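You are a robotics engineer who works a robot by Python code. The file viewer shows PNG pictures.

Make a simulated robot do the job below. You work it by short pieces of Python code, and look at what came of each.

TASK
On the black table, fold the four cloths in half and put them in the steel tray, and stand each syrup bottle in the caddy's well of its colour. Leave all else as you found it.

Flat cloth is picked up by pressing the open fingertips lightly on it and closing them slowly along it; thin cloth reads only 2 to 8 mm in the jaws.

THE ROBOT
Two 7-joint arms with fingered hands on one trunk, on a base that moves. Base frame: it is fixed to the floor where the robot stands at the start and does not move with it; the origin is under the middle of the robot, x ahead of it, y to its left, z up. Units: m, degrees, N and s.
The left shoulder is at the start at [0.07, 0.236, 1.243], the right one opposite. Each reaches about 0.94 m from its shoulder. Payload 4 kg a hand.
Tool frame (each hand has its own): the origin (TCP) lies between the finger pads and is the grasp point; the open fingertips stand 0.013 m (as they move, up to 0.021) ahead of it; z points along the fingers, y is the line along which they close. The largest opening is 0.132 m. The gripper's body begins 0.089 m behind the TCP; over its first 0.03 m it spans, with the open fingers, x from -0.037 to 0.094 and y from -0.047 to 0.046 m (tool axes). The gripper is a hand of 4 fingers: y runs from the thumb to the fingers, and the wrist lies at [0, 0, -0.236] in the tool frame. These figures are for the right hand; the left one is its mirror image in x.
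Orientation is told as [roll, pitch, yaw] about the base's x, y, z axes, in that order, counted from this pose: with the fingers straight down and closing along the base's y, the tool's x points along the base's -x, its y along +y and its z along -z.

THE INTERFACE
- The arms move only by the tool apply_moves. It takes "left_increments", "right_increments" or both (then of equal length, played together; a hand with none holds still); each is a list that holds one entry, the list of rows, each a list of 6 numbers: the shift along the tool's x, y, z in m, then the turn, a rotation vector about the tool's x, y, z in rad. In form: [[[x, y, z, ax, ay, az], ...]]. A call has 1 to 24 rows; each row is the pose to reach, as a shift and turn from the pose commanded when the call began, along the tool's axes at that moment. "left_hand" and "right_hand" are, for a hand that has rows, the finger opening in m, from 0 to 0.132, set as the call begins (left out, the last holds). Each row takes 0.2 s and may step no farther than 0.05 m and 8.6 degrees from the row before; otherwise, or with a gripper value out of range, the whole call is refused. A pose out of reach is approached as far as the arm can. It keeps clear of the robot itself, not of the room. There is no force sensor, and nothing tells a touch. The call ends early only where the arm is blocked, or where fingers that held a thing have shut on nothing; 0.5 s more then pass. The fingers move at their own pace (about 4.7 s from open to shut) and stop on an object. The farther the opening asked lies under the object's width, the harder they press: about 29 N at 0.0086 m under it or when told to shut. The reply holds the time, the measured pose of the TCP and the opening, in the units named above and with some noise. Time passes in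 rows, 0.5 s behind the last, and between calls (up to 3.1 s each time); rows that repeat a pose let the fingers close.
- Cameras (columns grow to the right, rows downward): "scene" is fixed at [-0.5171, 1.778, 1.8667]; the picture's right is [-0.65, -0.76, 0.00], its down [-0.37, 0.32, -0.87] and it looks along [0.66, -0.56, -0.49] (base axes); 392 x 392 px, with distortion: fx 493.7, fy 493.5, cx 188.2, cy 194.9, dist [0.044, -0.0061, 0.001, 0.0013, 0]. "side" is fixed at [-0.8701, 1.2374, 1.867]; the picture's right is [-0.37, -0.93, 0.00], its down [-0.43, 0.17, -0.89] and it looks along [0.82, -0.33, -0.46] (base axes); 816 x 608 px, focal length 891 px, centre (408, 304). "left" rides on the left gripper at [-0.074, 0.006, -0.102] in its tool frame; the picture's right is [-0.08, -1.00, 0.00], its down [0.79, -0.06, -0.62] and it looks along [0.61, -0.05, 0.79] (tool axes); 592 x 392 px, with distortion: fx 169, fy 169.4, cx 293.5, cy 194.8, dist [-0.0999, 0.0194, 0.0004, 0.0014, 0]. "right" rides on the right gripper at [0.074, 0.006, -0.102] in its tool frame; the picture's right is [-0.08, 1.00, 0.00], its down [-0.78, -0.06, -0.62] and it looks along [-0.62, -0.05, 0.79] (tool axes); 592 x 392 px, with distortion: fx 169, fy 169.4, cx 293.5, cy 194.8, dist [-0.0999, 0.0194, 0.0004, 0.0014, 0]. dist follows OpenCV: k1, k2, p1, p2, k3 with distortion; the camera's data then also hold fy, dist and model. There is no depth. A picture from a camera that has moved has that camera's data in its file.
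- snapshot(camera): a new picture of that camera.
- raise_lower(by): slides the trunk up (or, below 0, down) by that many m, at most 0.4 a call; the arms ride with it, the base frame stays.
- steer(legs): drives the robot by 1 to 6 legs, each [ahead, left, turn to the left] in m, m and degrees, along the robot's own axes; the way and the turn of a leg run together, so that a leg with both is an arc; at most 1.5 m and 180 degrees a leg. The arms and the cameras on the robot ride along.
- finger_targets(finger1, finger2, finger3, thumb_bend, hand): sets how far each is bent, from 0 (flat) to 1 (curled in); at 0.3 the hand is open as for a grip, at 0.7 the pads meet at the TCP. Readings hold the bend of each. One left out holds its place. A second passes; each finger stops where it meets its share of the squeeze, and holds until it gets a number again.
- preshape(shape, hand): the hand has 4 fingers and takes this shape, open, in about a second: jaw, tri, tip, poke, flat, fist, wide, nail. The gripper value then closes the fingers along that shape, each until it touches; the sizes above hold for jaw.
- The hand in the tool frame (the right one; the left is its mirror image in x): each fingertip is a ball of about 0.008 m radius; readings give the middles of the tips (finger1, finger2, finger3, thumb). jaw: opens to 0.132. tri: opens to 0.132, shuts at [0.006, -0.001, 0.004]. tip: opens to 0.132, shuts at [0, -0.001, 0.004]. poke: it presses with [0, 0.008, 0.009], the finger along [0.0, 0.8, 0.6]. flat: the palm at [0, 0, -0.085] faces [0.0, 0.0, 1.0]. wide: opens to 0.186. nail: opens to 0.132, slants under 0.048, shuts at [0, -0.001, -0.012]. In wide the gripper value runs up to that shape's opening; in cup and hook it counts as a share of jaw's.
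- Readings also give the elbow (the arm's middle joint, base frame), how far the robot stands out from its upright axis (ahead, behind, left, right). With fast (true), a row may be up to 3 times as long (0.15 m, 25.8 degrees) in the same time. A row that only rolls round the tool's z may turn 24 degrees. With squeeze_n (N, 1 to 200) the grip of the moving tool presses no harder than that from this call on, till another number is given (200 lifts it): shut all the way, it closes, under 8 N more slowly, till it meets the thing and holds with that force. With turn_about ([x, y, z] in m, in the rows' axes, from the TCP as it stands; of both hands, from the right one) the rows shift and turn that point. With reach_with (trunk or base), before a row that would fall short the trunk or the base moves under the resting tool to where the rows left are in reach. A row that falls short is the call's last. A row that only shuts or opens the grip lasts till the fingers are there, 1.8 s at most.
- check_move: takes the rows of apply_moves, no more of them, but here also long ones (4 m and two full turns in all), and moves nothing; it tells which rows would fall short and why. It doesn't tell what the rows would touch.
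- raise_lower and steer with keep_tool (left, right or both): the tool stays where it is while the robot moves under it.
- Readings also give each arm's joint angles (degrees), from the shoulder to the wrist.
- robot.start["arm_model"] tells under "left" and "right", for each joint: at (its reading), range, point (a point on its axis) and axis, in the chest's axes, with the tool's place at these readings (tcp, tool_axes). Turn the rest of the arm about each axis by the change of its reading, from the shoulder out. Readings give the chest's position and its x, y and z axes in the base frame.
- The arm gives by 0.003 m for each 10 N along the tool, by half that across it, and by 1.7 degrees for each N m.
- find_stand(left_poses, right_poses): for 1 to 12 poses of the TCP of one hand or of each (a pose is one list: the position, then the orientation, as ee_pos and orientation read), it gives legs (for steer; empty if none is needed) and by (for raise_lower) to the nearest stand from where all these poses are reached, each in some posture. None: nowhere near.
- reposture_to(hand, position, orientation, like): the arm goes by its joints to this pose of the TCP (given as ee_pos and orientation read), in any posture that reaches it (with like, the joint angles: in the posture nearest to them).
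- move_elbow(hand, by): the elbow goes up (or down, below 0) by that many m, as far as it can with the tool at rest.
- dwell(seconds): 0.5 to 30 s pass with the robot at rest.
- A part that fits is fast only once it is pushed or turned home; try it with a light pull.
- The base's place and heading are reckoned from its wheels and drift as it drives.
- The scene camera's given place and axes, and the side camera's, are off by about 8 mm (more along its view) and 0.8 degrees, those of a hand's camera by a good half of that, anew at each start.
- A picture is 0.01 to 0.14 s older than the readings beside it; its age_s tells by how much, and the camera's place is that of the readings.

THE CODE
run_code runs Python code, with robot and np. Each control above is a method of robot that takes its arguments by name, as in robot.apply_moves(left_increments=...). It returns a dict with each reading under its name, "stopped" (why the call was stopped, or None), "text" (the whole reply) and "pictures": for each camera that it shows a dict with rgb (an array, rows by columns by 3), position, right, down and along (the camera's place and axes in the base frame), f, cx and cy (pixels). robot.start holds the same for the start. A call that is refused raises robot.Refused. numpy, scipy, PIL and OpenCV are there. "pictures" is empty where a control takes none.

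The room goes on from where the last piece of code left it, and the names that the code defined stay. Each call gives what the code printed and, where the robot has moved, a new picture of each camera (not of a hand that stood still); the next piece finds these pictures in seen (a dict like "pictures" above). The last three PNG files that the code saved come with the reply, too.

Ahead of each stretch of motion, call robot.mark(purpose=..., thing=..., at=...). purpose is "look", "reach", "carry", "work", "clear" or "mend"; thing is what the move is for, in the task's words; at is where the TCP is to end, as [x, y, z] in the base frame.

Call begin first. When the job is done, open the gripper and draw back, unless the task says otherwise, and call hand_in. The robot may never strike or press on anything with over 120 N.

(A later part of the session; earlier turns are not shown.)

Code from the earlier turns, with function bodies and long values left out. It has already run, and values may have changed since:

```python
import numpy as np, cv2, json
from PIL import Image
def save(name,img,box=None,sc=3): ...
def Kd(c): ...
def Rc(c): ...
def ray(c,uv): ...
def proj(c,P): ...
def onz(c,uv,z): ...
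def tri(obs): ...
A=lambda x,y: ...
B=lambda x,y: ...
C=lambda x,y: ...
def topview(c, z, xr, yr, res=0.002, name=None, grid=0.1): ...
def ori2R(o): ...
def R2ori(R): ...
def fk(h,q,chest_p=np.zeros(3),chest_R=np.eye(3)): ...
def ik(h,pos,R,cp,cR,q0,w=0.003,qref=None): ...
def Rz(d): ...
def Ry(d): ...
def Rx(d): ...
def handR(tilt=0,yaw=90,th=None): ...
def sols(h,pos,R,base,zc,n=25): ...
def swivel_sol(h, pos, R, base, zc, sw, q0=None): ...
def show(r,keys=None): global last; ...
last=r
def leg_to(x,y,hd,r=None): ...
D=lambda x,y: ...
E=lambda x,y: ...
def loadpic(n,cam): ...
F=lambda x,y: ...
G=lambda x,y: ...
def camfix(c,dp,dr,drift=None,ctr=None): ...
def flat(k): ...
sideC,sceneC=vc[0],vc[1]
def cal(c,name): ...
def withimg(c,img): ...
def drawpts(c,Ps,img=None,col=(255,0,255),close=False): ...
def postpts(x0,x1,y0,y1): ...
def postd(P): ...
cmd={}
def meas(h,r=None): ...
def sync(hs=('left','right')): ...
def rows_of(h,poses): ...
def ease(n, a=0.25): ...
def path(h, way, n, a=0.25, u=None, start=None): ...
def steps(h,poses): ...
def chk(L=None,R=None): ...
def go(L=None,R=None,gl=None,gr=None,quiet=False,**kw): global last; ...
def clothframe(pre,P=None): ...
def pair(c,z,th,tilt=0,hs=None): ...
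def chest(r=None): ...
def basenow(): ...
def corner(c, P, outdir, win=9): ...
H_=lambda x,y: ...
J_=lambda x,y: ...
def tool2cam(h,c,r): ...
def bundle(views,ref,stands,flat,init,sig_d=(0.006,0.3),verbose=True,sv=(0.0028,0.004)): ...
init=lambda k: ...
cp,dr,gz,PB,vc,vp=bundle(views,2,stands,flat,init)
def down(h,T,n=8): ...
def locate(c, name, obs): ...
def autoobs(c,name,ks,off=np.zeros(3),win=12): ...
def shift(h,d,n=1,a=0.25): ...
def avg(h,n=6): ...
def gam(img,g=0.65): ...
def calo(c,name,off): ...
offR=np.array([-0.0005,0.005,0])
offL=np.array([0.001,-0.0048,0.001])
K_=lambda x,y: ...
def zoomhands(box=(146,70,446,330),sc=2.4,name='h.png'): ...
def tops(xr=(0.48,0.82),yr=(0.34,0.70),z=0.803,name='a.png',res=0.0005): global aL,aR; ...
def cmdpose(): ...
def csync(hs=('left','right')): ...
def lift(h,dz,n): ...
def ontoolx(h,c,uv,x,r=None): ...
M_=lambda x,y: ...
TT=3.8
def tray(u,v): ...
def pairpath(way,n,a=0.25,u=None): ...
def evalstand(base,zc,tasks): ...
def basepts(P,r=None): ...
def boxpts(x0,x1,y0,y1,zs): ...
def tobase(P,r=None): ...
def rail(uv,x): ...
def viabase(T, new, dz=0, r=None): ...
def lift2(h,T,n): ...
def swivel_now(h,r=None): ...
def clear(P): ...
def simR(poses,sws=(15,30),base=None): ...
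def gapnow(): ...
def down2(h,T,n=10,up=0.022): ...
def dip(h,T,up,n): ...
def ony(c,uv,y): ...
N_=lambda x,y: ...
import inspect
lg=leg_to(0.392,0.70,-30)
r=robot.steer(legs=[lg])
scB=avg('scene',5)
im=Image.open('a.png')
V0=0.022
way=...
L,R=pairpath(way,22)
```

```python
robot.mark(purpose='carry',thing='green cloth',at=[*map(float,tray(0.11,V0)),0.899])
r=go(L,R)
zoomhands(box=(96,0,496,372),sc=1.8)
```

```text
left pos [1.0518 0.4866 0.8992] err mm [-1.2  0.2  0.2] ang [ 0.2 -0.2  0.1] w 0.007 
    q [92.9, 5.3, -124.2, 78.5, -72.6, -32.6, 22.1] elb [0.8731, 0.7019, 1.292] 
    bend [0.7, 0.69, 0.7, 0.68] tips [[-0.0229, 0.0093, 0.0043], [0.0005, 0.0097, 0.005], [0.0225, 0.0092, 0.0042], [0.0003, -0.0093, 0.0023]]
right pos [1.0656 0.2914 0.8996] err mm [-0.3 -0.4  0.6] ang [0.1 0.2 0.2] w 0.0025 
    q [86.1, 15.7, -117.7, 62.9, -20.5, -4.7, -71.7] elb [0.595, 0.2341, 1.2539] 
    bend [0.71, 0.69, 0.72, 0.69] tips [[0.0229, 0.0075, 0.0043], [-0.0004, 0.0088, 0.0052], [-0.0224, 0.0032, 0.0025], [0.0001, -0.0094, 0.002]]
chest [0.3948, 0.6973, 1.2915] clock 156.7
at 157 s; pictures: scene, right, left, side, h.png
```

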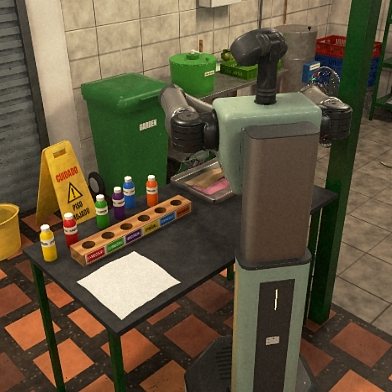

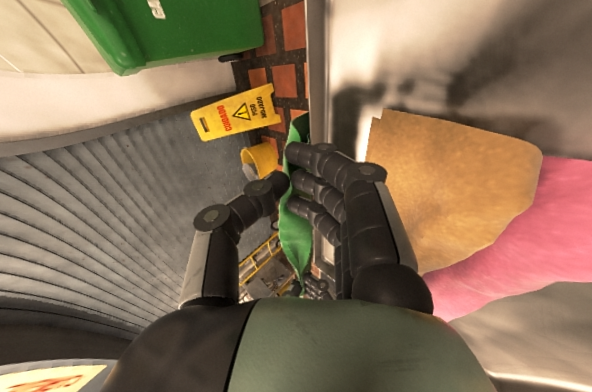

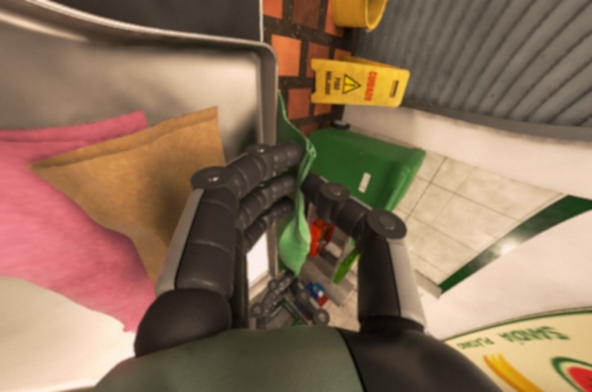

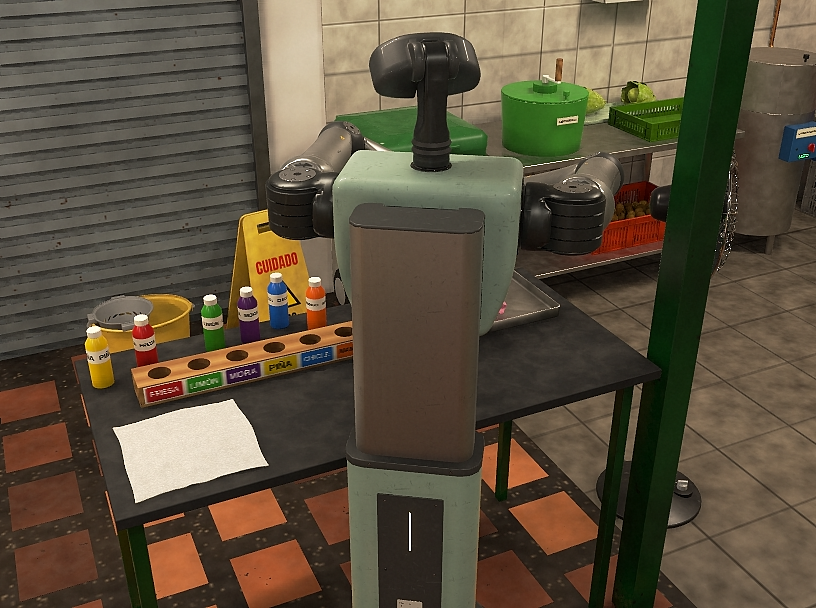

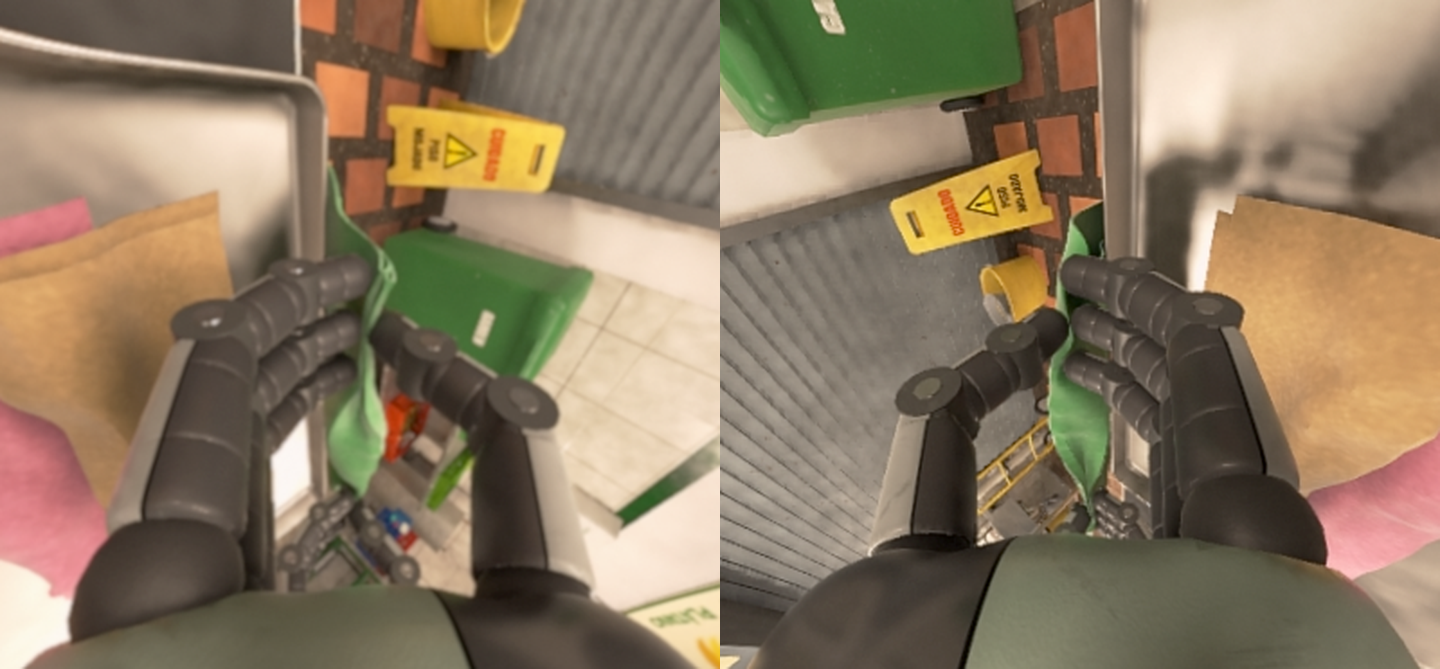

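```python
way=[(tray(0.05,V0),0.89,TT,43),(tray(0.0,V0),0.877,TT,42),(tray(-0.045,V0),0.864,TT,40),(tray(-0.072,V0),0.857,TT,39)]
L,R=pairpath(way,12)
simR(R[::4]+R[-1:])
robot.mark(purpose='carry',thing='green cloth',at=[*map(float,tray(-0.072,V0)),0.857])
r=go(L,R);print(gapnow())
zoomhands(box=(96,0,496,372),sc=1.8)
```

```text
[1.06  0.291 0.898]  | sw15 gap 0.125 elb [0.59 0.22 1.23] e0.000 | sw30 gap 0.134 elb [0.6  0.23 1.26] e0.000
[0.993 0.287 0.887]  | sw15 gap 0.081 elb [0.54 0.18 1.23] e0.000 | sw30 gap 0.092 elb [0.56 0.19 1.28] e0.000
[0.919 0.282 0.866]  | sw15 gap 0.057 elb [0.49 0.15 1.23] e0.000 | sw30 gap 0.061 elb [0.52 0.16 1.28] e0.000
[0.884 0.28  0.857]  | sw15 gap 0.058 elb [0.46 0.14 1.23] e0.000 | sw30 gap 0.053 elb [0.5  0.15 1.28] e0.000
left pos [0.8707 0.4748 0.8573] err mm [-0.7  0.5  0.3] ang [-0.1 -0.3 -0.1] w 0.007 
    q [95.0, -13.2, -131.4, 93.1, -78.4, -22.4, 54.8] elb [0.8059, 0.6149, 1.298] 
    bend [0.7, 0.69, 0.7, 0.68] tips [[-0.0229, 0.0093, 0.0043], [0.0005, 0.0097, 0.005], [0.0225, 0.0092, 0.0042], [0.0003, -0.0093, 0.0023]]
right pos [0.8834 0.28   0.8576] err mm [-0.9  0.3  0.6] ang [ 0.  -0.2  0.1] w 0.0025 
    q [89.2, 38.8, -124.9, 99.0, -17.3, -20.2, -74.1] elb [0.4831, 0.147, 1.268] 
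    bend [0.71, 0.69, 0.72, 0.69] tips [[0.0229, 0.0075, 0.0043], [-0.0004, 0.0088, 0.0052], [-0.0224, 0.0032, 0.0025], [0.0001, -0.0094, 0.002]]
chest [0.3933, 0.6968, 1.2894] clock 160.3
0.051585593076975314
at 160 s; pictures: scene, right, left, side, h.png
```

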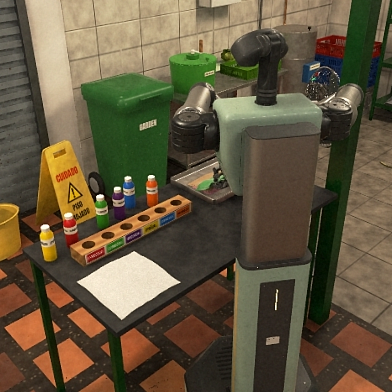

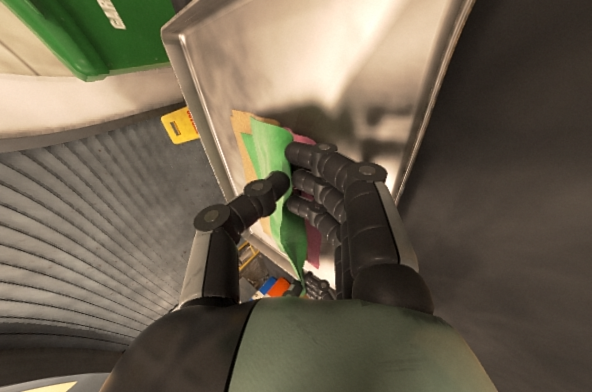

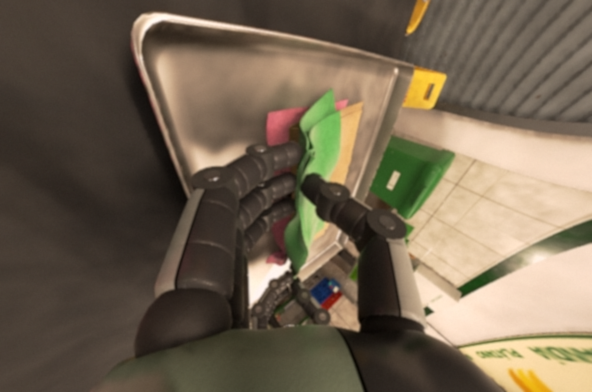

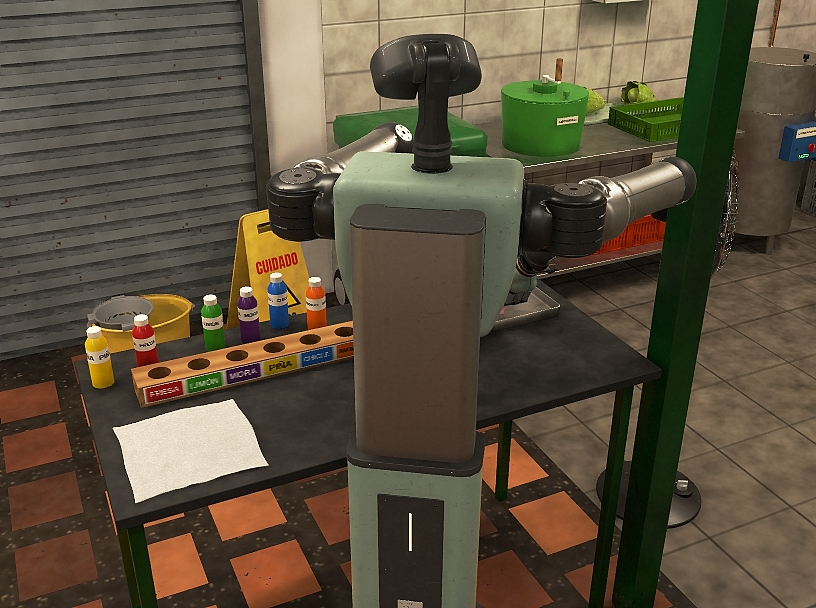

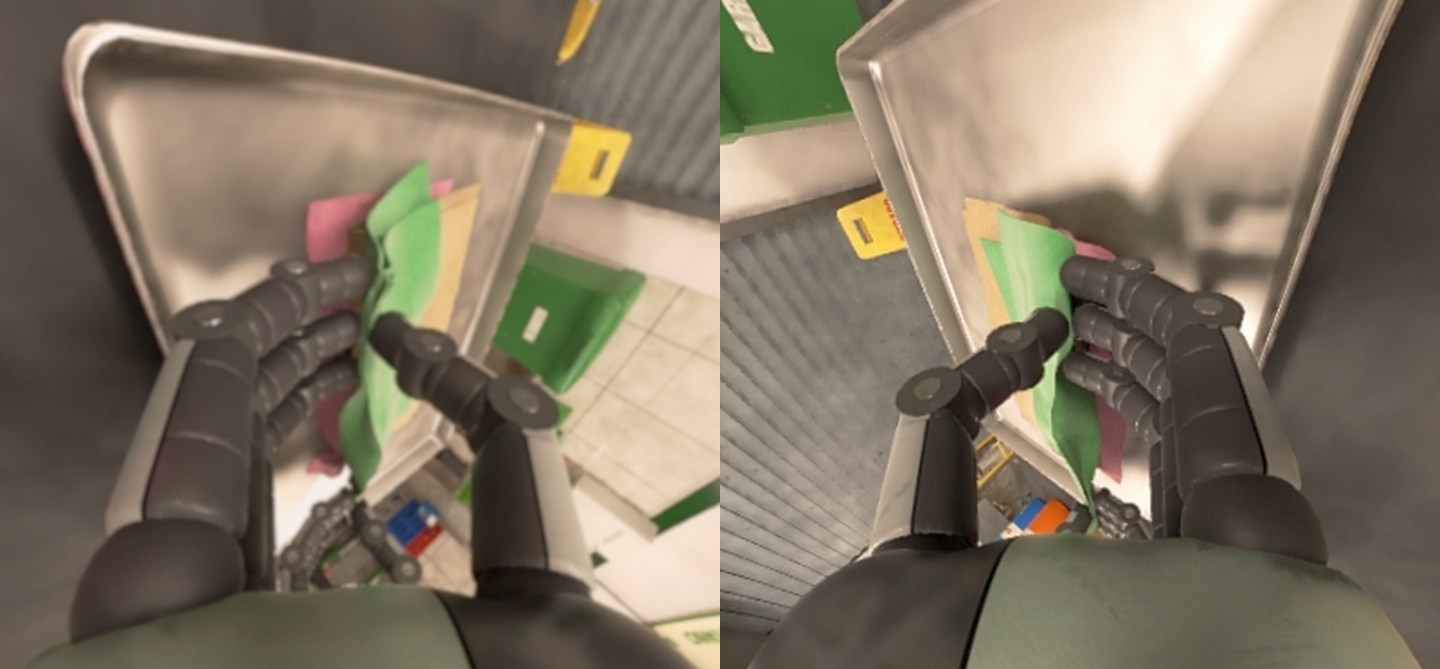

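```python
hold=[cmd['left']]*3,[cmd['right']]*3
L,R=pairpath([(tray(-0.09,V0),0.875,TT,38),(tray(-0.105,V0+0.025),0.94,TT,20)],8)
simR(R)
```

```text
[0.878 0.279 0.862]  | sw15 gap 0.057 elb [0.46 0.14 1.23] e0.000 | sw30 gap 0.052 elb [0.49 0.15 1.28] e0.000
[0.867 0.279 0.875]  | sw15 gap 0.057 elb [0.45 0.13 1.24] e0.000 | sw30 gap 0.051 elb [0.48 0.14 1.29] e0.000
[0.861 0.279 0.888]  | sw15 gap 0.054 elb [0.46 0.13 1.26] e0.000 | sw30 gap 0.052 elb [0.49 0.14 1.31] e0.000
[0.856 0.282 0.901]  | sw15 gap 0.052 elb [0.47 0.14 1.27] e0.000 | sw30 gap 0.054 elb [0.49 0.15 1.33] e0.000
[0.853 0.286 0.914]  | sw15 gap 0.051 elb [0.48 0.14 1.29] e0.000 | sw30 gap 0.058 elb [0.5  0.16 1.34] e0.000
[0.851 0.293 0.926]  | sw15 gap 0.052 elb [0.49 0.15 1.3 ] e0.000 | sw30 gap 0.065 elb [0.51 0.16 1.35] e0.000
[0.85  0.299 0.936]  | sw15 gap 0.056 elb [0.5  0.15 1.31] e0.000 | sw30 gap 0.072 elb [0.52 0.17 1.36] e0.000
[0.85  0.302 0.94 ]  | sw15 gap 0.059 elb [0.51 0.16 1.31] e0.000 | sw30 gap 0.076 elb [0.52 0.18 1.37] e0.000
at 160 s; pictures: none, as the robot has not moved
```

```python
robot.mark(purpose='clear',thing='green cloth',at=[*map(float,tray(-0.105,V0+0.025)),0.94])
r=go(hold[0]+L,hold[1]+R,0.04,0.04,squeeze_n=200);print(gapnow())
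tops(xr=(0.78,1.14),yr=(0.18,0.58),z=0.825,res=0.0006)
```

```text
left pos [0.836  0.4978 0.941 ] err mm [-0.8  0.7  1. ] ang [ 0.  -0.1 -0.3] w 0.0388 
    q [111.3, 1.3, -123.1, 110.0, -67.9, -3.9, 48.2] elb [0.845, 0.689, 1.4011] 
    bend [0.58, 0.58, 0.58, 0.59] tips [[-0.0223, 0.0276, 0.0051], [-0.0001, 0.0271, 0.0044], [0.0239, 0.0287, 0.0047], [-0.0004, -0.0297, 0.0033]]
right pos [0.8494 0.3038 0.9408] err mm [-0.3  1.3  0.8] ang [-0.1  0.1 -0. ] w 0.0403 
    q [104.6, 32.0, -120.7, 102.6, -48.9, -4.7, -54.4] elb [0.5161, 0.1712, 1.353] 
    bend [0.58, 0.58, 0.58, 0.58] tips [[0.0224, 0.0277, 0.0051], [0.0001, 0.028, 0.0048], [-0.0224, 0.0282, 0.0042], [-0.0004, -0.0292, 0.0029]]
chest [0.394, 0.6973, 1.2907] clock 163.5
0.0675168616793714
at 164 s; pictures: scene, right, left, side, a.png
```

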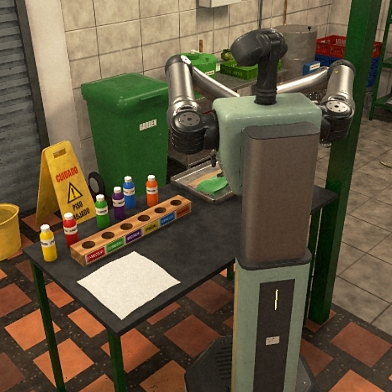

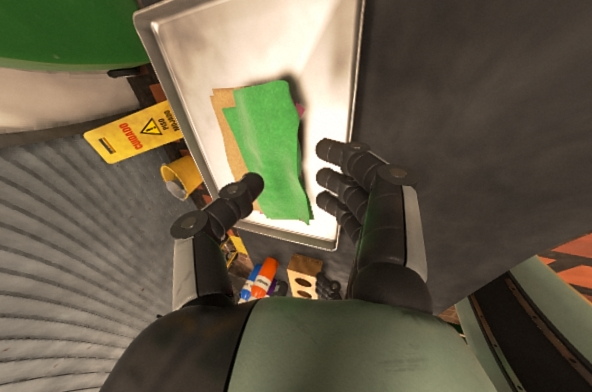

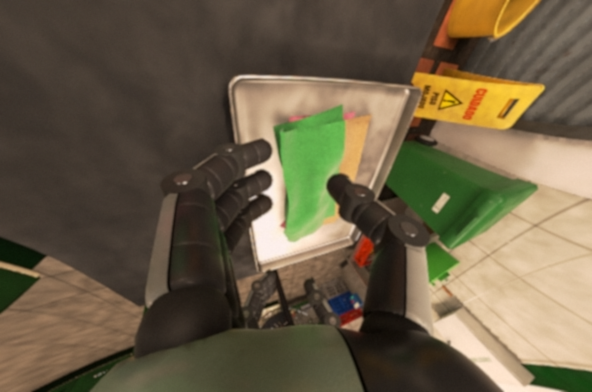

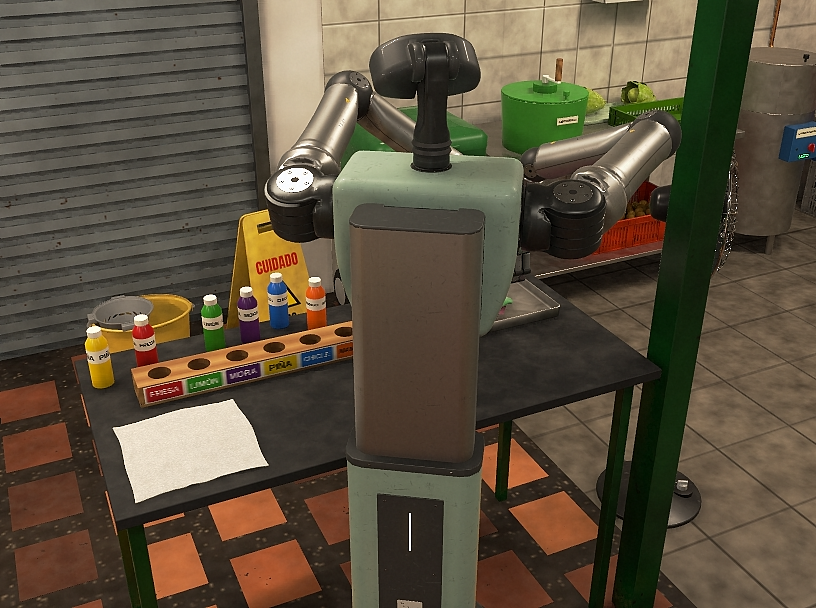

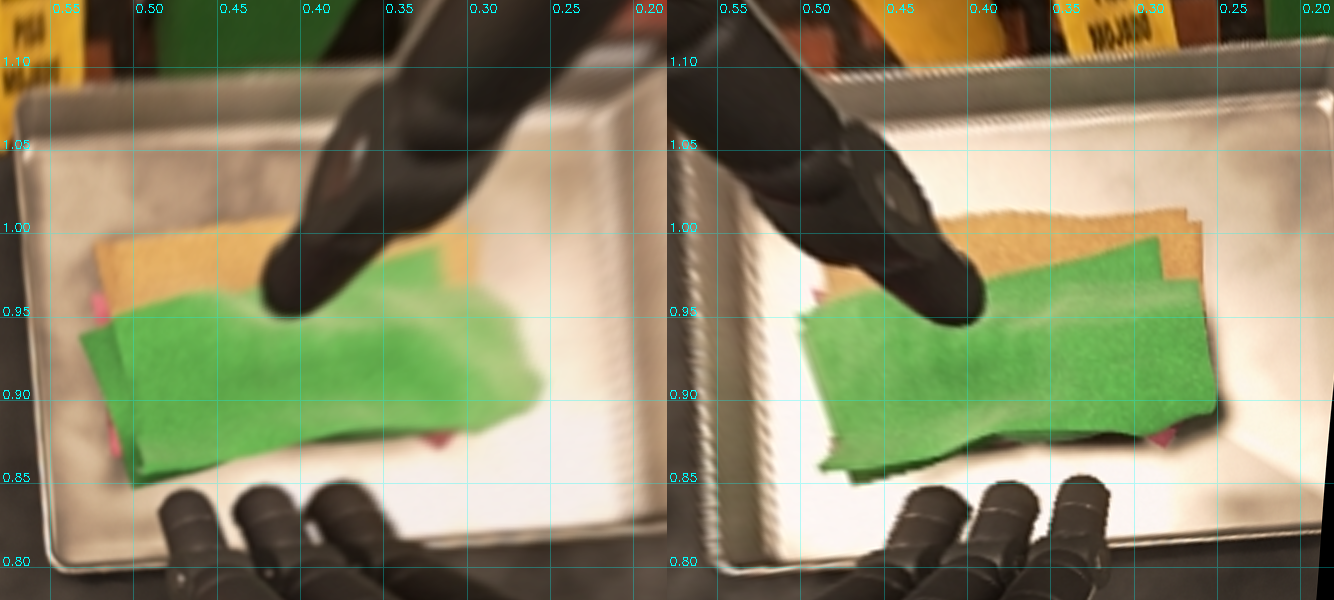

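```python
gC_L=avg('left',8);gC_R=avg('right',8)
save('a.png',gC_L['rgb'],(250,90,390,260),6)
save('b.png',gC_R['rgb'],(190,65,330,235),6)
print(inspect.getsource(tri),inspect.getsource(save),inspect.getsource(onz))
```

```text
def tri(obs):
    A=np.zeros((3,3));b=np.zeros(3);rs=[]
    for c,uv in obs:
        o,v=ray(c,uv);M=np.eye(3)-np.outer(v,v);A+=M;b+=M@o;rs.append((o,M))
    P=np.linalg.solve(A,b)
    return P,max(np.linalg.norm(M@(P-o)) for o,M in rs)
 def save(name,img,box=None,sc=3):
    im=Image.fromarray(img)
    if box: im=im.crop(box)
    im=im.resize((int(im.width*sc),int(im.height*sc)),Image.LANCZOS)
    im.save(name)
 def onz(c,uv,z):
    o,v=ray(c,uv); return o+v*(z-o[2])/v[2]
at 164 s; pictures: a.png, b.png
```

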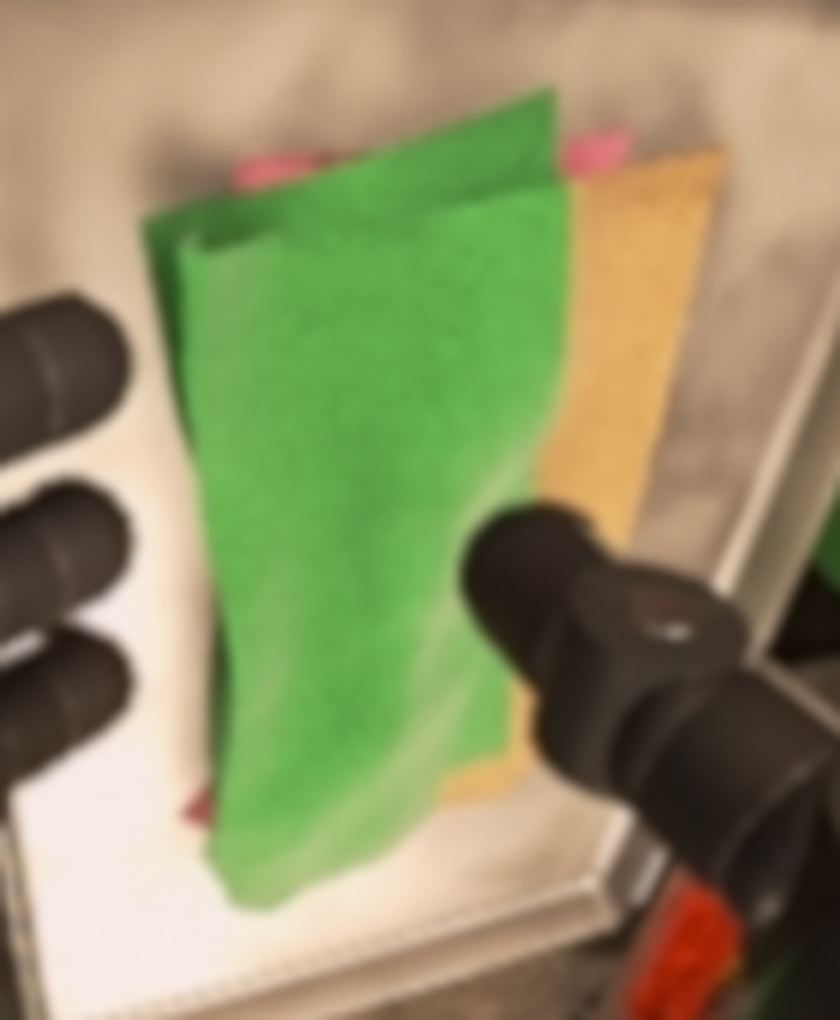

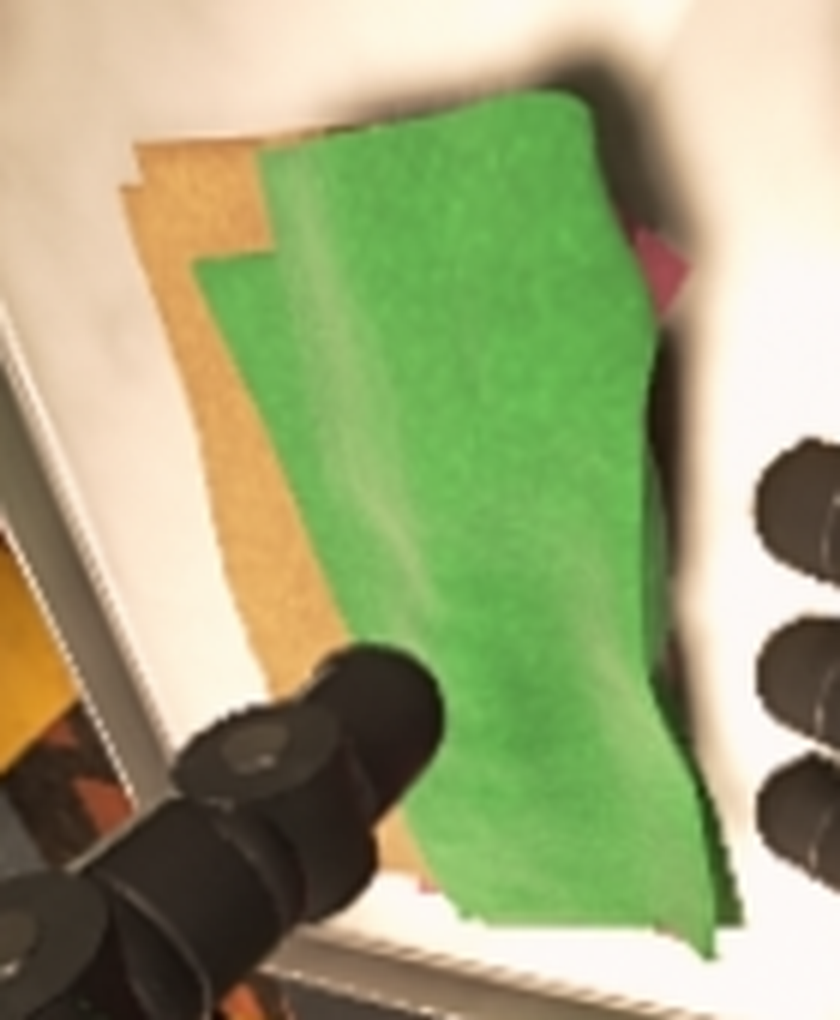

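```python
cL=calo(gC_L,'left',offL);cR=calo(gC_R,'right',offR)
fl=lambda x,y:(250+x/6-0.5,90+y/6-0.5);fr=lambda x,y:(190+x/6-0.5,65+y/6-0.5)
for n,a,b in[('lowFR',(508,755),(193,262)),('upFR',(440,805),(258,150)),('upFL',(572,180),(465,917)),('lowFL',(553,88),(465,917)),('nLlow',(145,218),(745,925)),('nLup',(190,235),(712,960)),('nR',(245,908),(575,97)),('pinkcorner',(183,815),(693,268)),('tanFR',(520,790),(130,165))]:
    P,e=tri([(cL,fl(*a)),(cR,fr(*b))]);print(n,P.round(3),round(e,4))
print(onz(cL,fl(553,88),0.82),onz(cL,fl(572,180),0.825))
```

```text
lowFR [1.016 0.291 0.803] 0.0008
upFR [0.992 0.264 0.8  ] 0.0004
upFL [0.956 0.512 0.816] 0.0009
lowFL [0.962 0.529 0.799] 0.0038
nLlow [0.854 0.494 0.801] 0.0005
nLup [0.86  0.496 0.818] 0.0001
nR [0.9   0.252 0.82 ] 0.0019
pinkcorner [0.879 0.288 0.8  ] 0.0011
tanFR [1.03  0.267 0.803] 0.0008
[0.9419 0.5324 0.82  ] [0.9502 0.5136 0.825 ]
at 164 s; pictures: none, as the robot has not moved
```

```python
sc1=avg('scene',6);sd1=avg('side',6)
print([k for k in last if k not in('pictures','text')])
print({k:last[k] for k in last if 'stand' in k or 'out' in k})
print({k:PB[k].round(3) for k in PB})
Image.fromarray(gam(sc1['rgb'],0.5)).crop((60,270,330,392)).resize((1350,610),Image.LANCZOS).save('a.png')
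Image.fromarray(gam(sd1['rgb'],0.6)).crop((60,440,560,608)).resize((1500,504),Image.LANCZOS).save('b.png')
print(robot.start['text'][:3000])
```

```text
['stopped', 'clock', 'left_ee_pos', 'left_orientation', 'left_grip_width', 'left_shape', 'left_bend', 'left_fingertips', 'left_joint angles', 'left_elbow', 'right_ee_pos', 'right_orientation', 'right_grip_width', 'right_shape', 'right_bend', 'right_fingertips', 'right_joint angles', 'right_elbow', "left joints allow a turn about the tool's z of", "right joints allow a turn about the tool's z of", 'trunk travel left (down, up)', 'robot x, y, heading', 'stands out', 'chest position', 'chest axes']
{"left joints allow a turn about the tool's z of": [210.0, -130.0], "right joints allow a turn about the tool's z of": [240.0, -130.0], 'stands out': [0.64, 0.29, 0.31, 0.47]}
{'blue': array([1.029, 0.821, 0.936]), 'cad_fl': array([0.865, 1.185, 0.849]), 'cad_fr': array([0.901, 0.656, 0.849]), 'cad_nl': array([0.782, 1.178, 0.849]), 'cad_nl_b': array([0.78 , 1.178, 0.802]), 'cad_nr': array([0.817, 0.651, 0.85 ]), 'g_fl': array([0.747, 0.946, 0.804]), 'g_fr': array([0.756, 0.696, 0.803]), 'g_nl': array([0.497, 0.941, 0.803]), 'g_nr': array([0.504, 0.691, 0.802]), 'green': array([0.97 , 0.988, 0.937]), 'orange': array([0.974, 0.74 , 0.936]), 'p_fl': array([0.763, 0.662, 0.803]), 'p_fr': array([0.781, 0.412, 0.803]), 'p_nl': array([0.51 , 0.647, 0.804]), 'p_nr': array([0.528, 0.397, 0.804]), 'purple': array([0.98 , 0.903, 0.936]), 'red': array([0.928, 1.146, 0.937]), 't_fl': array([0.79 , 0.366, 0.803]), 't_fr': array([0.789, 0.114, 0.803]), 't_nl': array([0.537, 0.364, 0.804]), 't_nr': array([0.541, 0.113, 0.804]), 'tab_nl': array([0.44 , 1.26 , 0.798]), 'tab_nr': array([0.52 , 0.063, 0.795]), 'tray_fl': array([1.077, 0.564, 0.826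]), 'tray_fr': array([1.103, 0.176, 0.826]), 'tray_nl': array([0.799, 0.547, 0.826]), 'tray_nr': array([0.826, 0.153, 0.826]), 'w_fl': array([0.722, 1.242, 0.804]), 'w_fr': array([0.743, 0.992, 0.803]), 'w_nl': array([0.471, 1.223, 0.803]), 'w_nr': array([0.492, 0.974, 0.803]), 'well1': array([0.828, 1.13 , 0.849]), 'well2': array([0.834, 1.045, 0.849]), 'well3': array([0.84 , 0.96 , 0.849]), 'well4': array([0.844, 0.876, 0.85 ]), 'well5': array([0.85 , 0.791, 0.849]), 'well6': array([0.855, 0.707, 0.849]), 'yellow': array([0.907, 1.245, 0.937])}
clock: 0.0
left_ee_pos: [0.261, 0.6072, 1.0127]
left_orientation: [-0.5, 0.0, 0.2]
left_grip_width: 0.1319
left_shape: jaw
left_bend: [0.3, 0.3, 0.3, 0.3]
left_fingertips: [[-0.0226, 0.0749, 0.0049], [-0.0003, 0.0744, 0.005], [0.023, 0.0734, 0.0051], [0.001, -0.0759, 0.0033]]
left_joint angles: [5.9, 142.9, -51.6, 117.4, -31.6, 31.5, -163.8]
left_elbow: [0.0629, 0.465, 1.505]
right_ee_pos: [0.4134, -0.0318, 0.9324]
right_orientation: [0.0, 0.1, -0.4]
right_grip_width: 0.1319
right_shape: jaw
right_bend: [0.3, 0.3, 0.3, 0.3]
right_fingertips: [[0.0229, 0.0739, 0.0049], [0.0004, 0.0745, 0.0051], [-0.0232, 0.074, 0.0045], [0.0002, -0.0755, 0.0044]]
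right_joint angles: [106.9, 16.3, -108.0, 117.1, -71.0, 8.5, 100.1]
right_elbow: [0.4002, -0.304, 1.333]
trunk travel left (down, up): [-0.722, 0.218]
robot x, y, heading: [0.0012, -0.0018, 0.2]
stands out: [0.47, 0.29, 0.69, 0.37]
chest position: [0.0031, 0.0022, 1.2422]
chest axes: [[1.0, 0.0, -0.0025], [0.0, 1.0, -0.0017], [0.0025, 0.0017, 1.0]]
at 164 s; pictures: a.png, b.png
```

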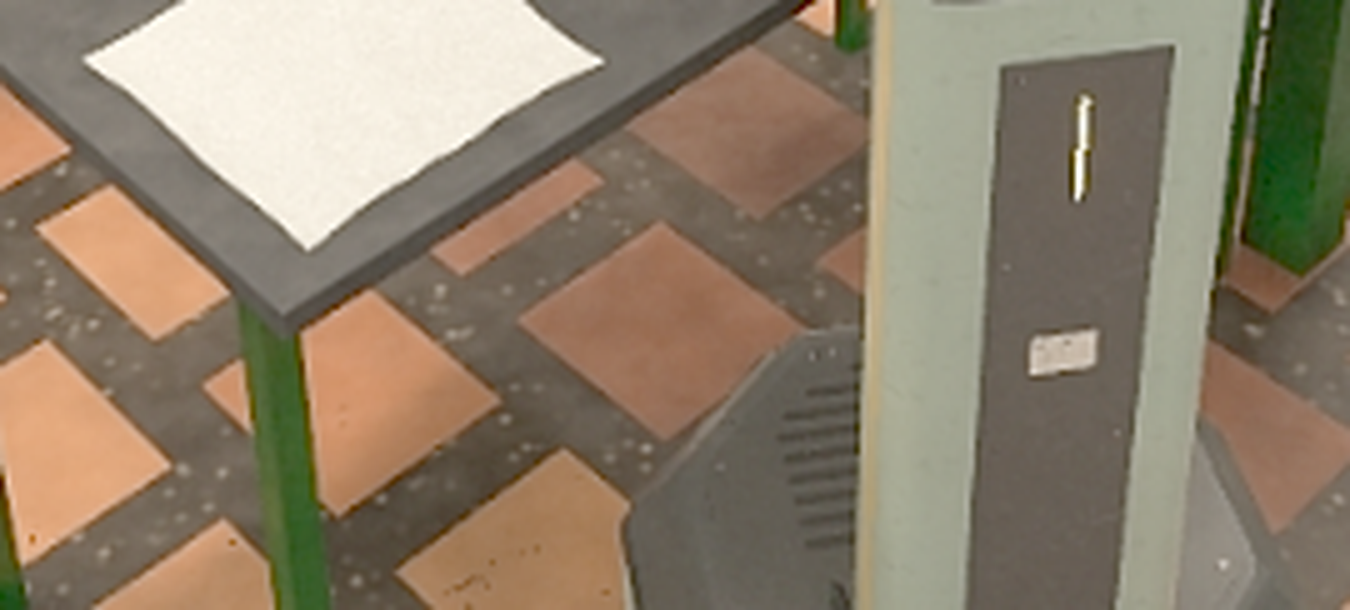

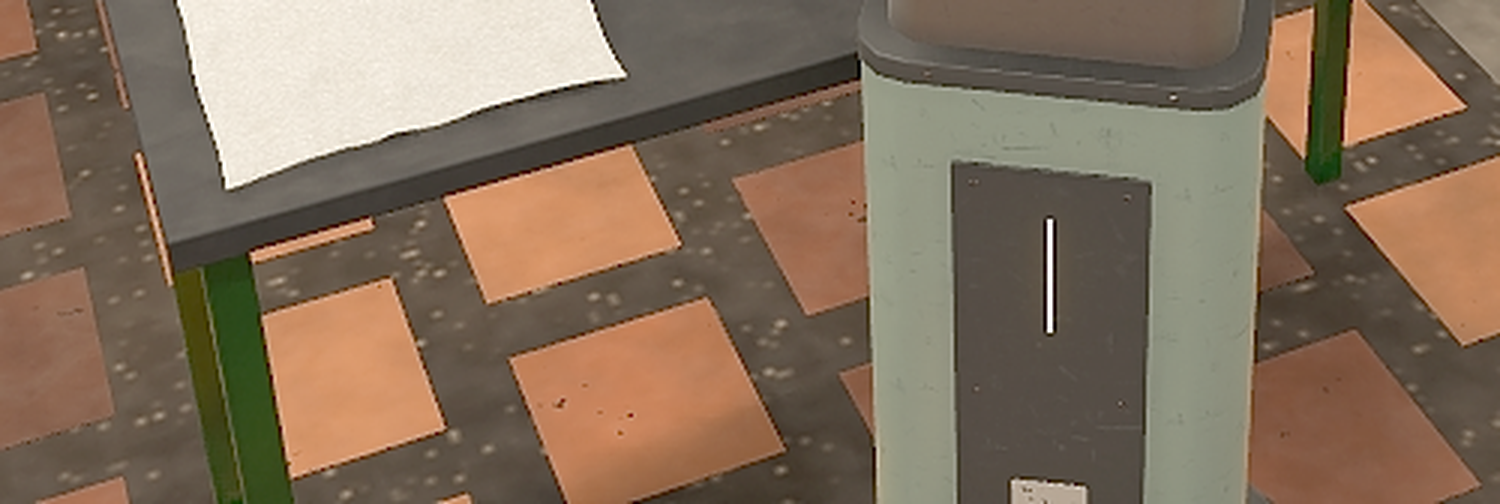

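```python
cS=withimg(sceneC,sc1['rgb']) if False else sceneC
bx,by,bh=last['robot x, y, heading']
f=lambda x,y:(60+x/5-0.5,270+y/5-0.5)
for z in(0.12,0.18,0.24,0.30):
    o=[]
    for p in[(800,333),(860,325),(625,515),(630,605),(1200,420),(1290,570),(1310,605)]:
        P=onz(cS,f(*p),z);o.append((Rz(-bh)@(P-[bx,by,0]))[:2].round(2).tolist())
    print(z,o)
# leg: intersect vertical planes from both cams
g=lambda x,y:(60+x/3-0.5,440+y/3-0.5)
def vline(obs):
    A=[];b=[]
    for c,uv in obs:
        o,v=ray(c,uv);n=np.array([-v[1],v[0]]);n/=np.linalg.norm(n);A.append(n);b.append(n@o[:2])
    return np.linalg.lstsq(np.array(A),np.array(b),rcond=None)[0]
print('leg centre',vline([(cS,f(285,480)),(sideC,g(238,400))]))
print('leg right sil',vline([(cS,f(312,480)),(sideC,g(275,400))]))
```

```text
0.12 [[0.35, 0.05], [0.35, -0.01], [0.17, 0.25], [0.07, 0.26], [0.18, -0.28], [0.01, -0.3], [-0.03, -0.3]]
0.18 [[0.29, 0.07], [0.29, 0.01], [0.12, 0.26], [0.03, 0.27], [0.13, -0.26], [-0.04, -0.27], [-0.07, -0.27]]
0.24 [[0.23, 0.08], [0.23, 0.03], [0.06, 0.27], [-0.02, 0.28], [0.07, -0.23], [-0.08, -0.24], [-0.12, -0.25]]
0.3 [[0.17, 0.09], [0.17, 0.04], [0.01, 0.27], [-0.07, 0.28], [0.02, -0.21], [-0.13, -0.22], [-0.16, -0.22]]
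leg centre [0.5081 1.2352]
leg right sil [0.5127 1.2131]
at 164 s; pictures: none, as the robot has not moved
```

```python
for h in('left','right'):
    m=robot.start['arm_model'][h]
    print(h,[j['range'] for j in m['joints']] if 'joints' in m else m)
wc,wth=clothframe('w');print(wc,wth)
for base in[(0.22,0.96,-15),(0.22,0.96,-8),(0.21,0.97,0),(0.2,0.98,-12)]:
    print(base,'leg dist',np.hypot(base[0]-0.475,base[1]-1.23).round(3))
    for z in(0.812,0.97):
        TL,TR=pair(wc,z,wth,0,0.095)
        q,P,e=swivel_sol('right',TR[0],TR[1],base,1.29,22,q0=last['right_joint angles'])
        ql,Pl,el=swivel_sol('left',TL[0],TL[1],base,1.29,15,q0=last['left_joint angles'])
        print('  ',z,round(e,3),q.round(),round(el,3),ql.round())
```

```text
left {'at': [5.89, 142.89, -51.6, 117.38, -31.62, 31.53, -163.76], 'range': [[-66.0, 170.0], [-23.0, 147.0], [-147.0, 147.0], [2.0, 144.0], [-84.0, 84.0], [-115.0, 115.0], [-172.0, 172.0]], 'point': [[0.0669, 0.1602, 0.0007], [0.0669, 0.2334, 0.0008], [0.0582, 0.2961, 0.0836], [0.0588, 0.4622, 0.264], [0.2429, 0.5661, 0.0775], [0.2546, 0.6051, 0.0104], [0.255, 0.6048, -0.0446]], 'axis': [[0.0, -1.0, -0.0017], [0.9945, -0.0002, 0.105], [0.0838, -0.602, -0.7941], [-0.7399, 0.4962, -0.4542], [-0.2325, -0.8223, -0.5194], [-0.961, 0.2764, -0.0073], [-0.0058, 0.006, 1.0]], 'slides': [False, False, False, False, False, False, False], 'tcp': [0.256, 0.6037, -0.2259], 'tool_axes': [[-1.0, -0.0035, -0.0058], [-0.0035, 1.0, -0.006], [0.0058, -0.006, -1.0]]}
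right {'at': [106.94, 16.31, -108.01, 117.14, -70.97, 8.5, 100.14], 'range': [[-66.0, 170.0], [-23.0, 147.0], [-147.0, 147.0], [2.0, 144.0], [-84.0, 84.0], [-115.0, 115.0], [-172.0, 172.0]], 'point': [[0.0669, -0.1644, 0.0002], [0.0669, -0.2376, 0.0], [0.1625, -0.2669, 0.0294], [0.3964, -0.3067, 0.091], [0.3961, -0.0378, 0.0061], [0.4078, -0.0357, -0.0715], [0.408, -0.0355, -0.1265]], 'axis': [[0.0, -1.0, -0.0017], [0.2937, 0.0016, -0.9559], [0.9174, -0.2813, 0.2814], [-0.1963, 0.2952, 0.9351], [0.9743, 0.1662, 0.1521], [-0.1685, 0.9857, 0.0021], [0.004, 0.0029, -1.0]], 'slides': [False, False, False, False, False, False, False], 'tcp': [0.4088, -0.035, -0.3078], 'tool_axes': [[-1.0, 0.0077, -0.004], [0.0077, 1.0, 0.0029], [0.004, 0.0029, -1.0]]}
[0.607  1.1078 0.8033] 4.774723662555664
(0.22, 0.96, -15) leg dist 0.371
   0.812 0.0 [  87.  -20. -119.   81.  -62.    1.   -8.] 0.0 [ 61.  75. -96. 128. -67. -26. -22.]
   0.97 0.0 [ 104.  -15. -104.   93.  -72.   13.   -2.] 0.002 [ 113.   79. -117.  144.  -84.   -1.   -7.]
(0.22, 0.96, -8) leg dist 0.371
   0.812 0.0 [  88.  -12. -119.   88.  -61.   -1.   -3.] 0.0 [  75.   64. -108.  124.  -67.  -23.  -20.]
   0.97 0.0 [ 104.   -7. -105.  100.  -71.   11.    4.] 0.0 [ 119.   65. -126.  140.  -75.    1.   -6.]
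(0.21, 0.97, 0) leg dist 0.371
   0.812 0.0 [  88.   -1. -120.   95.  -61.   -4.    1.] 0.0 [  81.   49. -112.  118.  -66.  -18.  -20.]
   0.97 0.0 [ 105.    3. -107.  107.  -70.   10.    8.] 0.0 [ 109.   52. -115.  132.  -75.    2.   -7.]
(0.2, 0.98, -12) leg dist 0.372
   0.812 0.0 [  87.  -13. -119.   83.  -62.    1.   -9.] 0.0 [  74.   65. -107.  124.  -67.  -22.  -18.]
   0.97 0.0 [ 104.   -9. -105.   95.  -72.   12.   -3.] 0.0 [ 120.   66. -128.  139.  -75.    1.   -4.]
at 164 s; pictures: none, as the robot has not moved
```

```python
robot.mark(purpose='reach',thing='white cloth',at=[0.607,1.108,0.86])
lg=leg_to(0.21,0.96,-3);print(lg)
r=robot.steer(legs=[lg]);show(r);sync()
wA_L=avg('left',6);wA_R=avg('right',6);sd2=avg('side',4);sc2=avg('scene',4)
tops(xr=(0.42,0.92),yr=(0.85,1.3),res=0.0007)
```

```text
[-0.24706216414087606, 0.20321879619404065, 26.8]
clock 165.5
left_ee_pos [0.696, 0.9855, 0.9413]
left_orientation [-20.1, 0.2, 120.1]
left_grip_width 0.0388
left_joint angles [111.1, 1.3, -123.3, 109.6, -67.8, -3.9, 47.9]
left_elbow [0.6189, 1.158, 1.4]
right_ee_pos [0.7943, 0.8172, 0.9418]
right_orientation [-19.8, 0.4, 120.4]
right_grip_width 0.0403
right_joint angles [104.4, 31.8, -120.8, 102.1, -48.9, -4.5, -54.7]
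right_elbow [0.5578, 0.5469, 1.352]
robot x, y, heading [0.2083, 0.9613, -3.2]
chest position [0.2082, 0.9666, 1.2907]
at 166 s; pictures: scene, right, left, side, a.png
```

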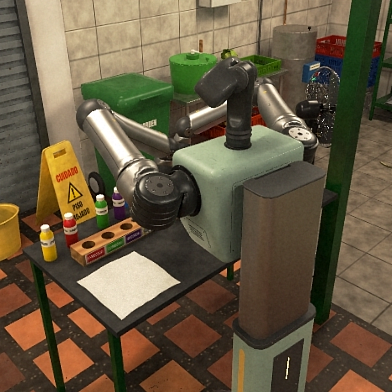

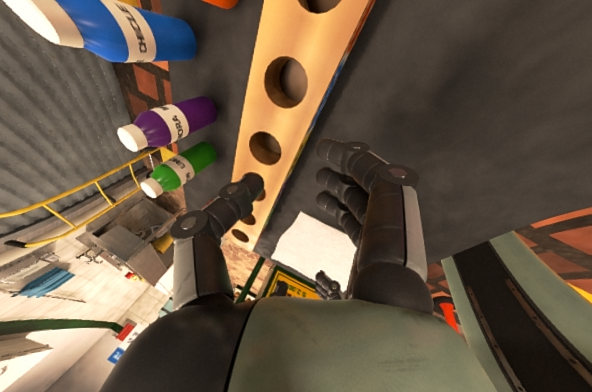

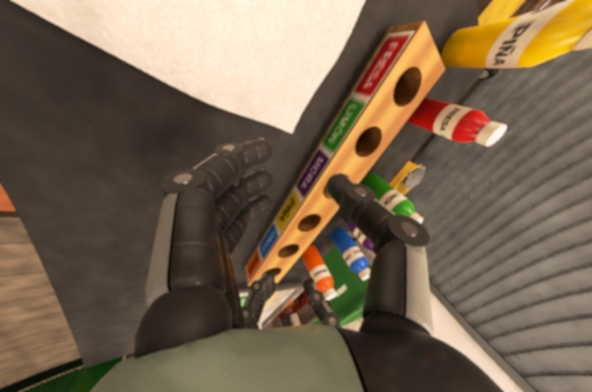

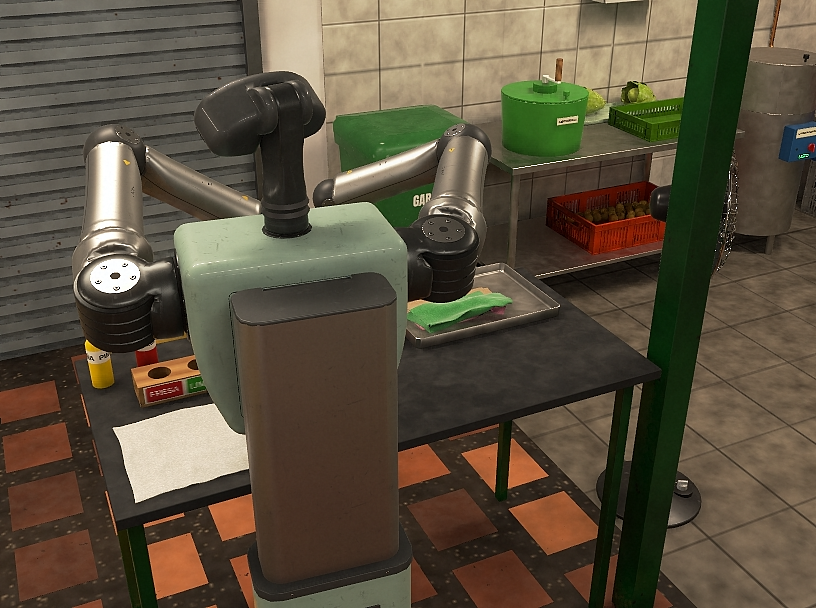

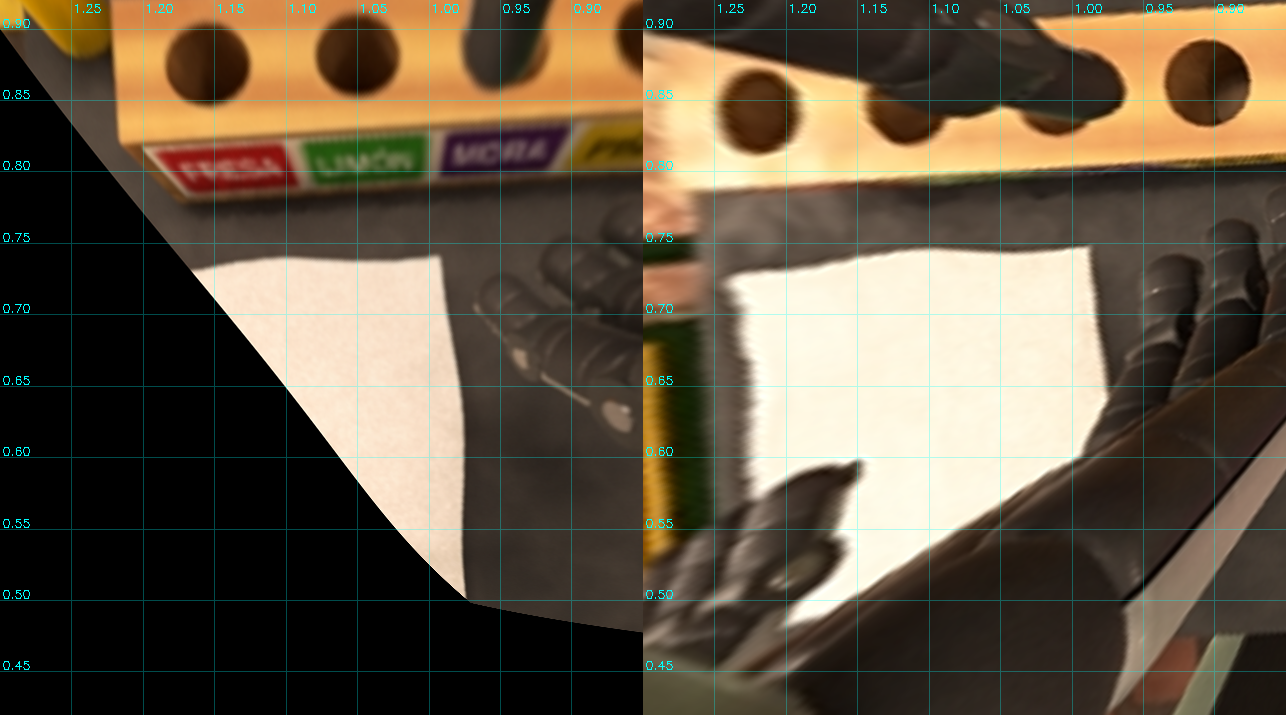

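```python
HS=0.096
robot.mark(purpose='reach',thing='white cloth',at=[0.607,1.103,0.85])
L,R=pairpath([((0.655,1.04),0.925,13,7),((0.607,1.103),0.85,4.8,-0.9)],13)
chk(L,R)
r=go(L,R)
tops(xr=(0.44,0.78),yr=(0.94,1.28))
```

```text
left 13 (np.float64(0.0269), np.float64(3.4))
right 13 (np.float64(0.0289), np.float64(3.41))
every row is in reach
left fingertips at the last pose, as now bent (base frame): [[0.57, 1.216, 0.845], [0.572, 1.193, 0.845], [0.574, 1.17, 0.845], [0.629, 1.198, 0.845]]
right fingertips at the last pose, as now bent (base frame): [[0.591, 0.979, 0.845], [0.589, 1.002, 0.845], [0.587, 1.025, 0.845], [0.645, 1.007, 0.846]]
left pos [0.6    1.1959 0.8494] err mm [ 1.  -2.8 -0.6] ang [ 0.1 -0.2  0.2] w 0.0388 
    q [96.0, 51.4, -125.0, 125.0, -62.7, -13.2, -12.6] elb [0.5409, 1.436, 1.298] 
    bend [0.58, 0.58, 0.58, 0.59] tips [[-0.0223, 0.0276, 0.0051], [-0.0001, 0.0271, 0.0044], [0.0239, 0.0287, 0.0047], [-0.0004, -0.0297, 0.0033]]
right pos [0.6165 1.0048 0.8493] err mm [ 1.5 -2.5 -0.7] ang [0.1 0.  0.1] w 0.0403 
    q [90.1, -2.0, -113.6, 96.0, -66.3, -1.6, -0.7] elb [0.612, 0.7461, 1.279] 
    bend [0.58, 0.58, 0.58, 0.58] tips [[0.0224, 0.0277, 0.0051], [0.0001, 0.028, 0.0048], [-0.0224, 0.0282, 0.0042], [-0.0004, -0.0292, 0.0029]]
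chest [0.2117, 0.965, 1.2906] clock 169.3
at 169 s; pictures: scene, right, left, side, a.png
```

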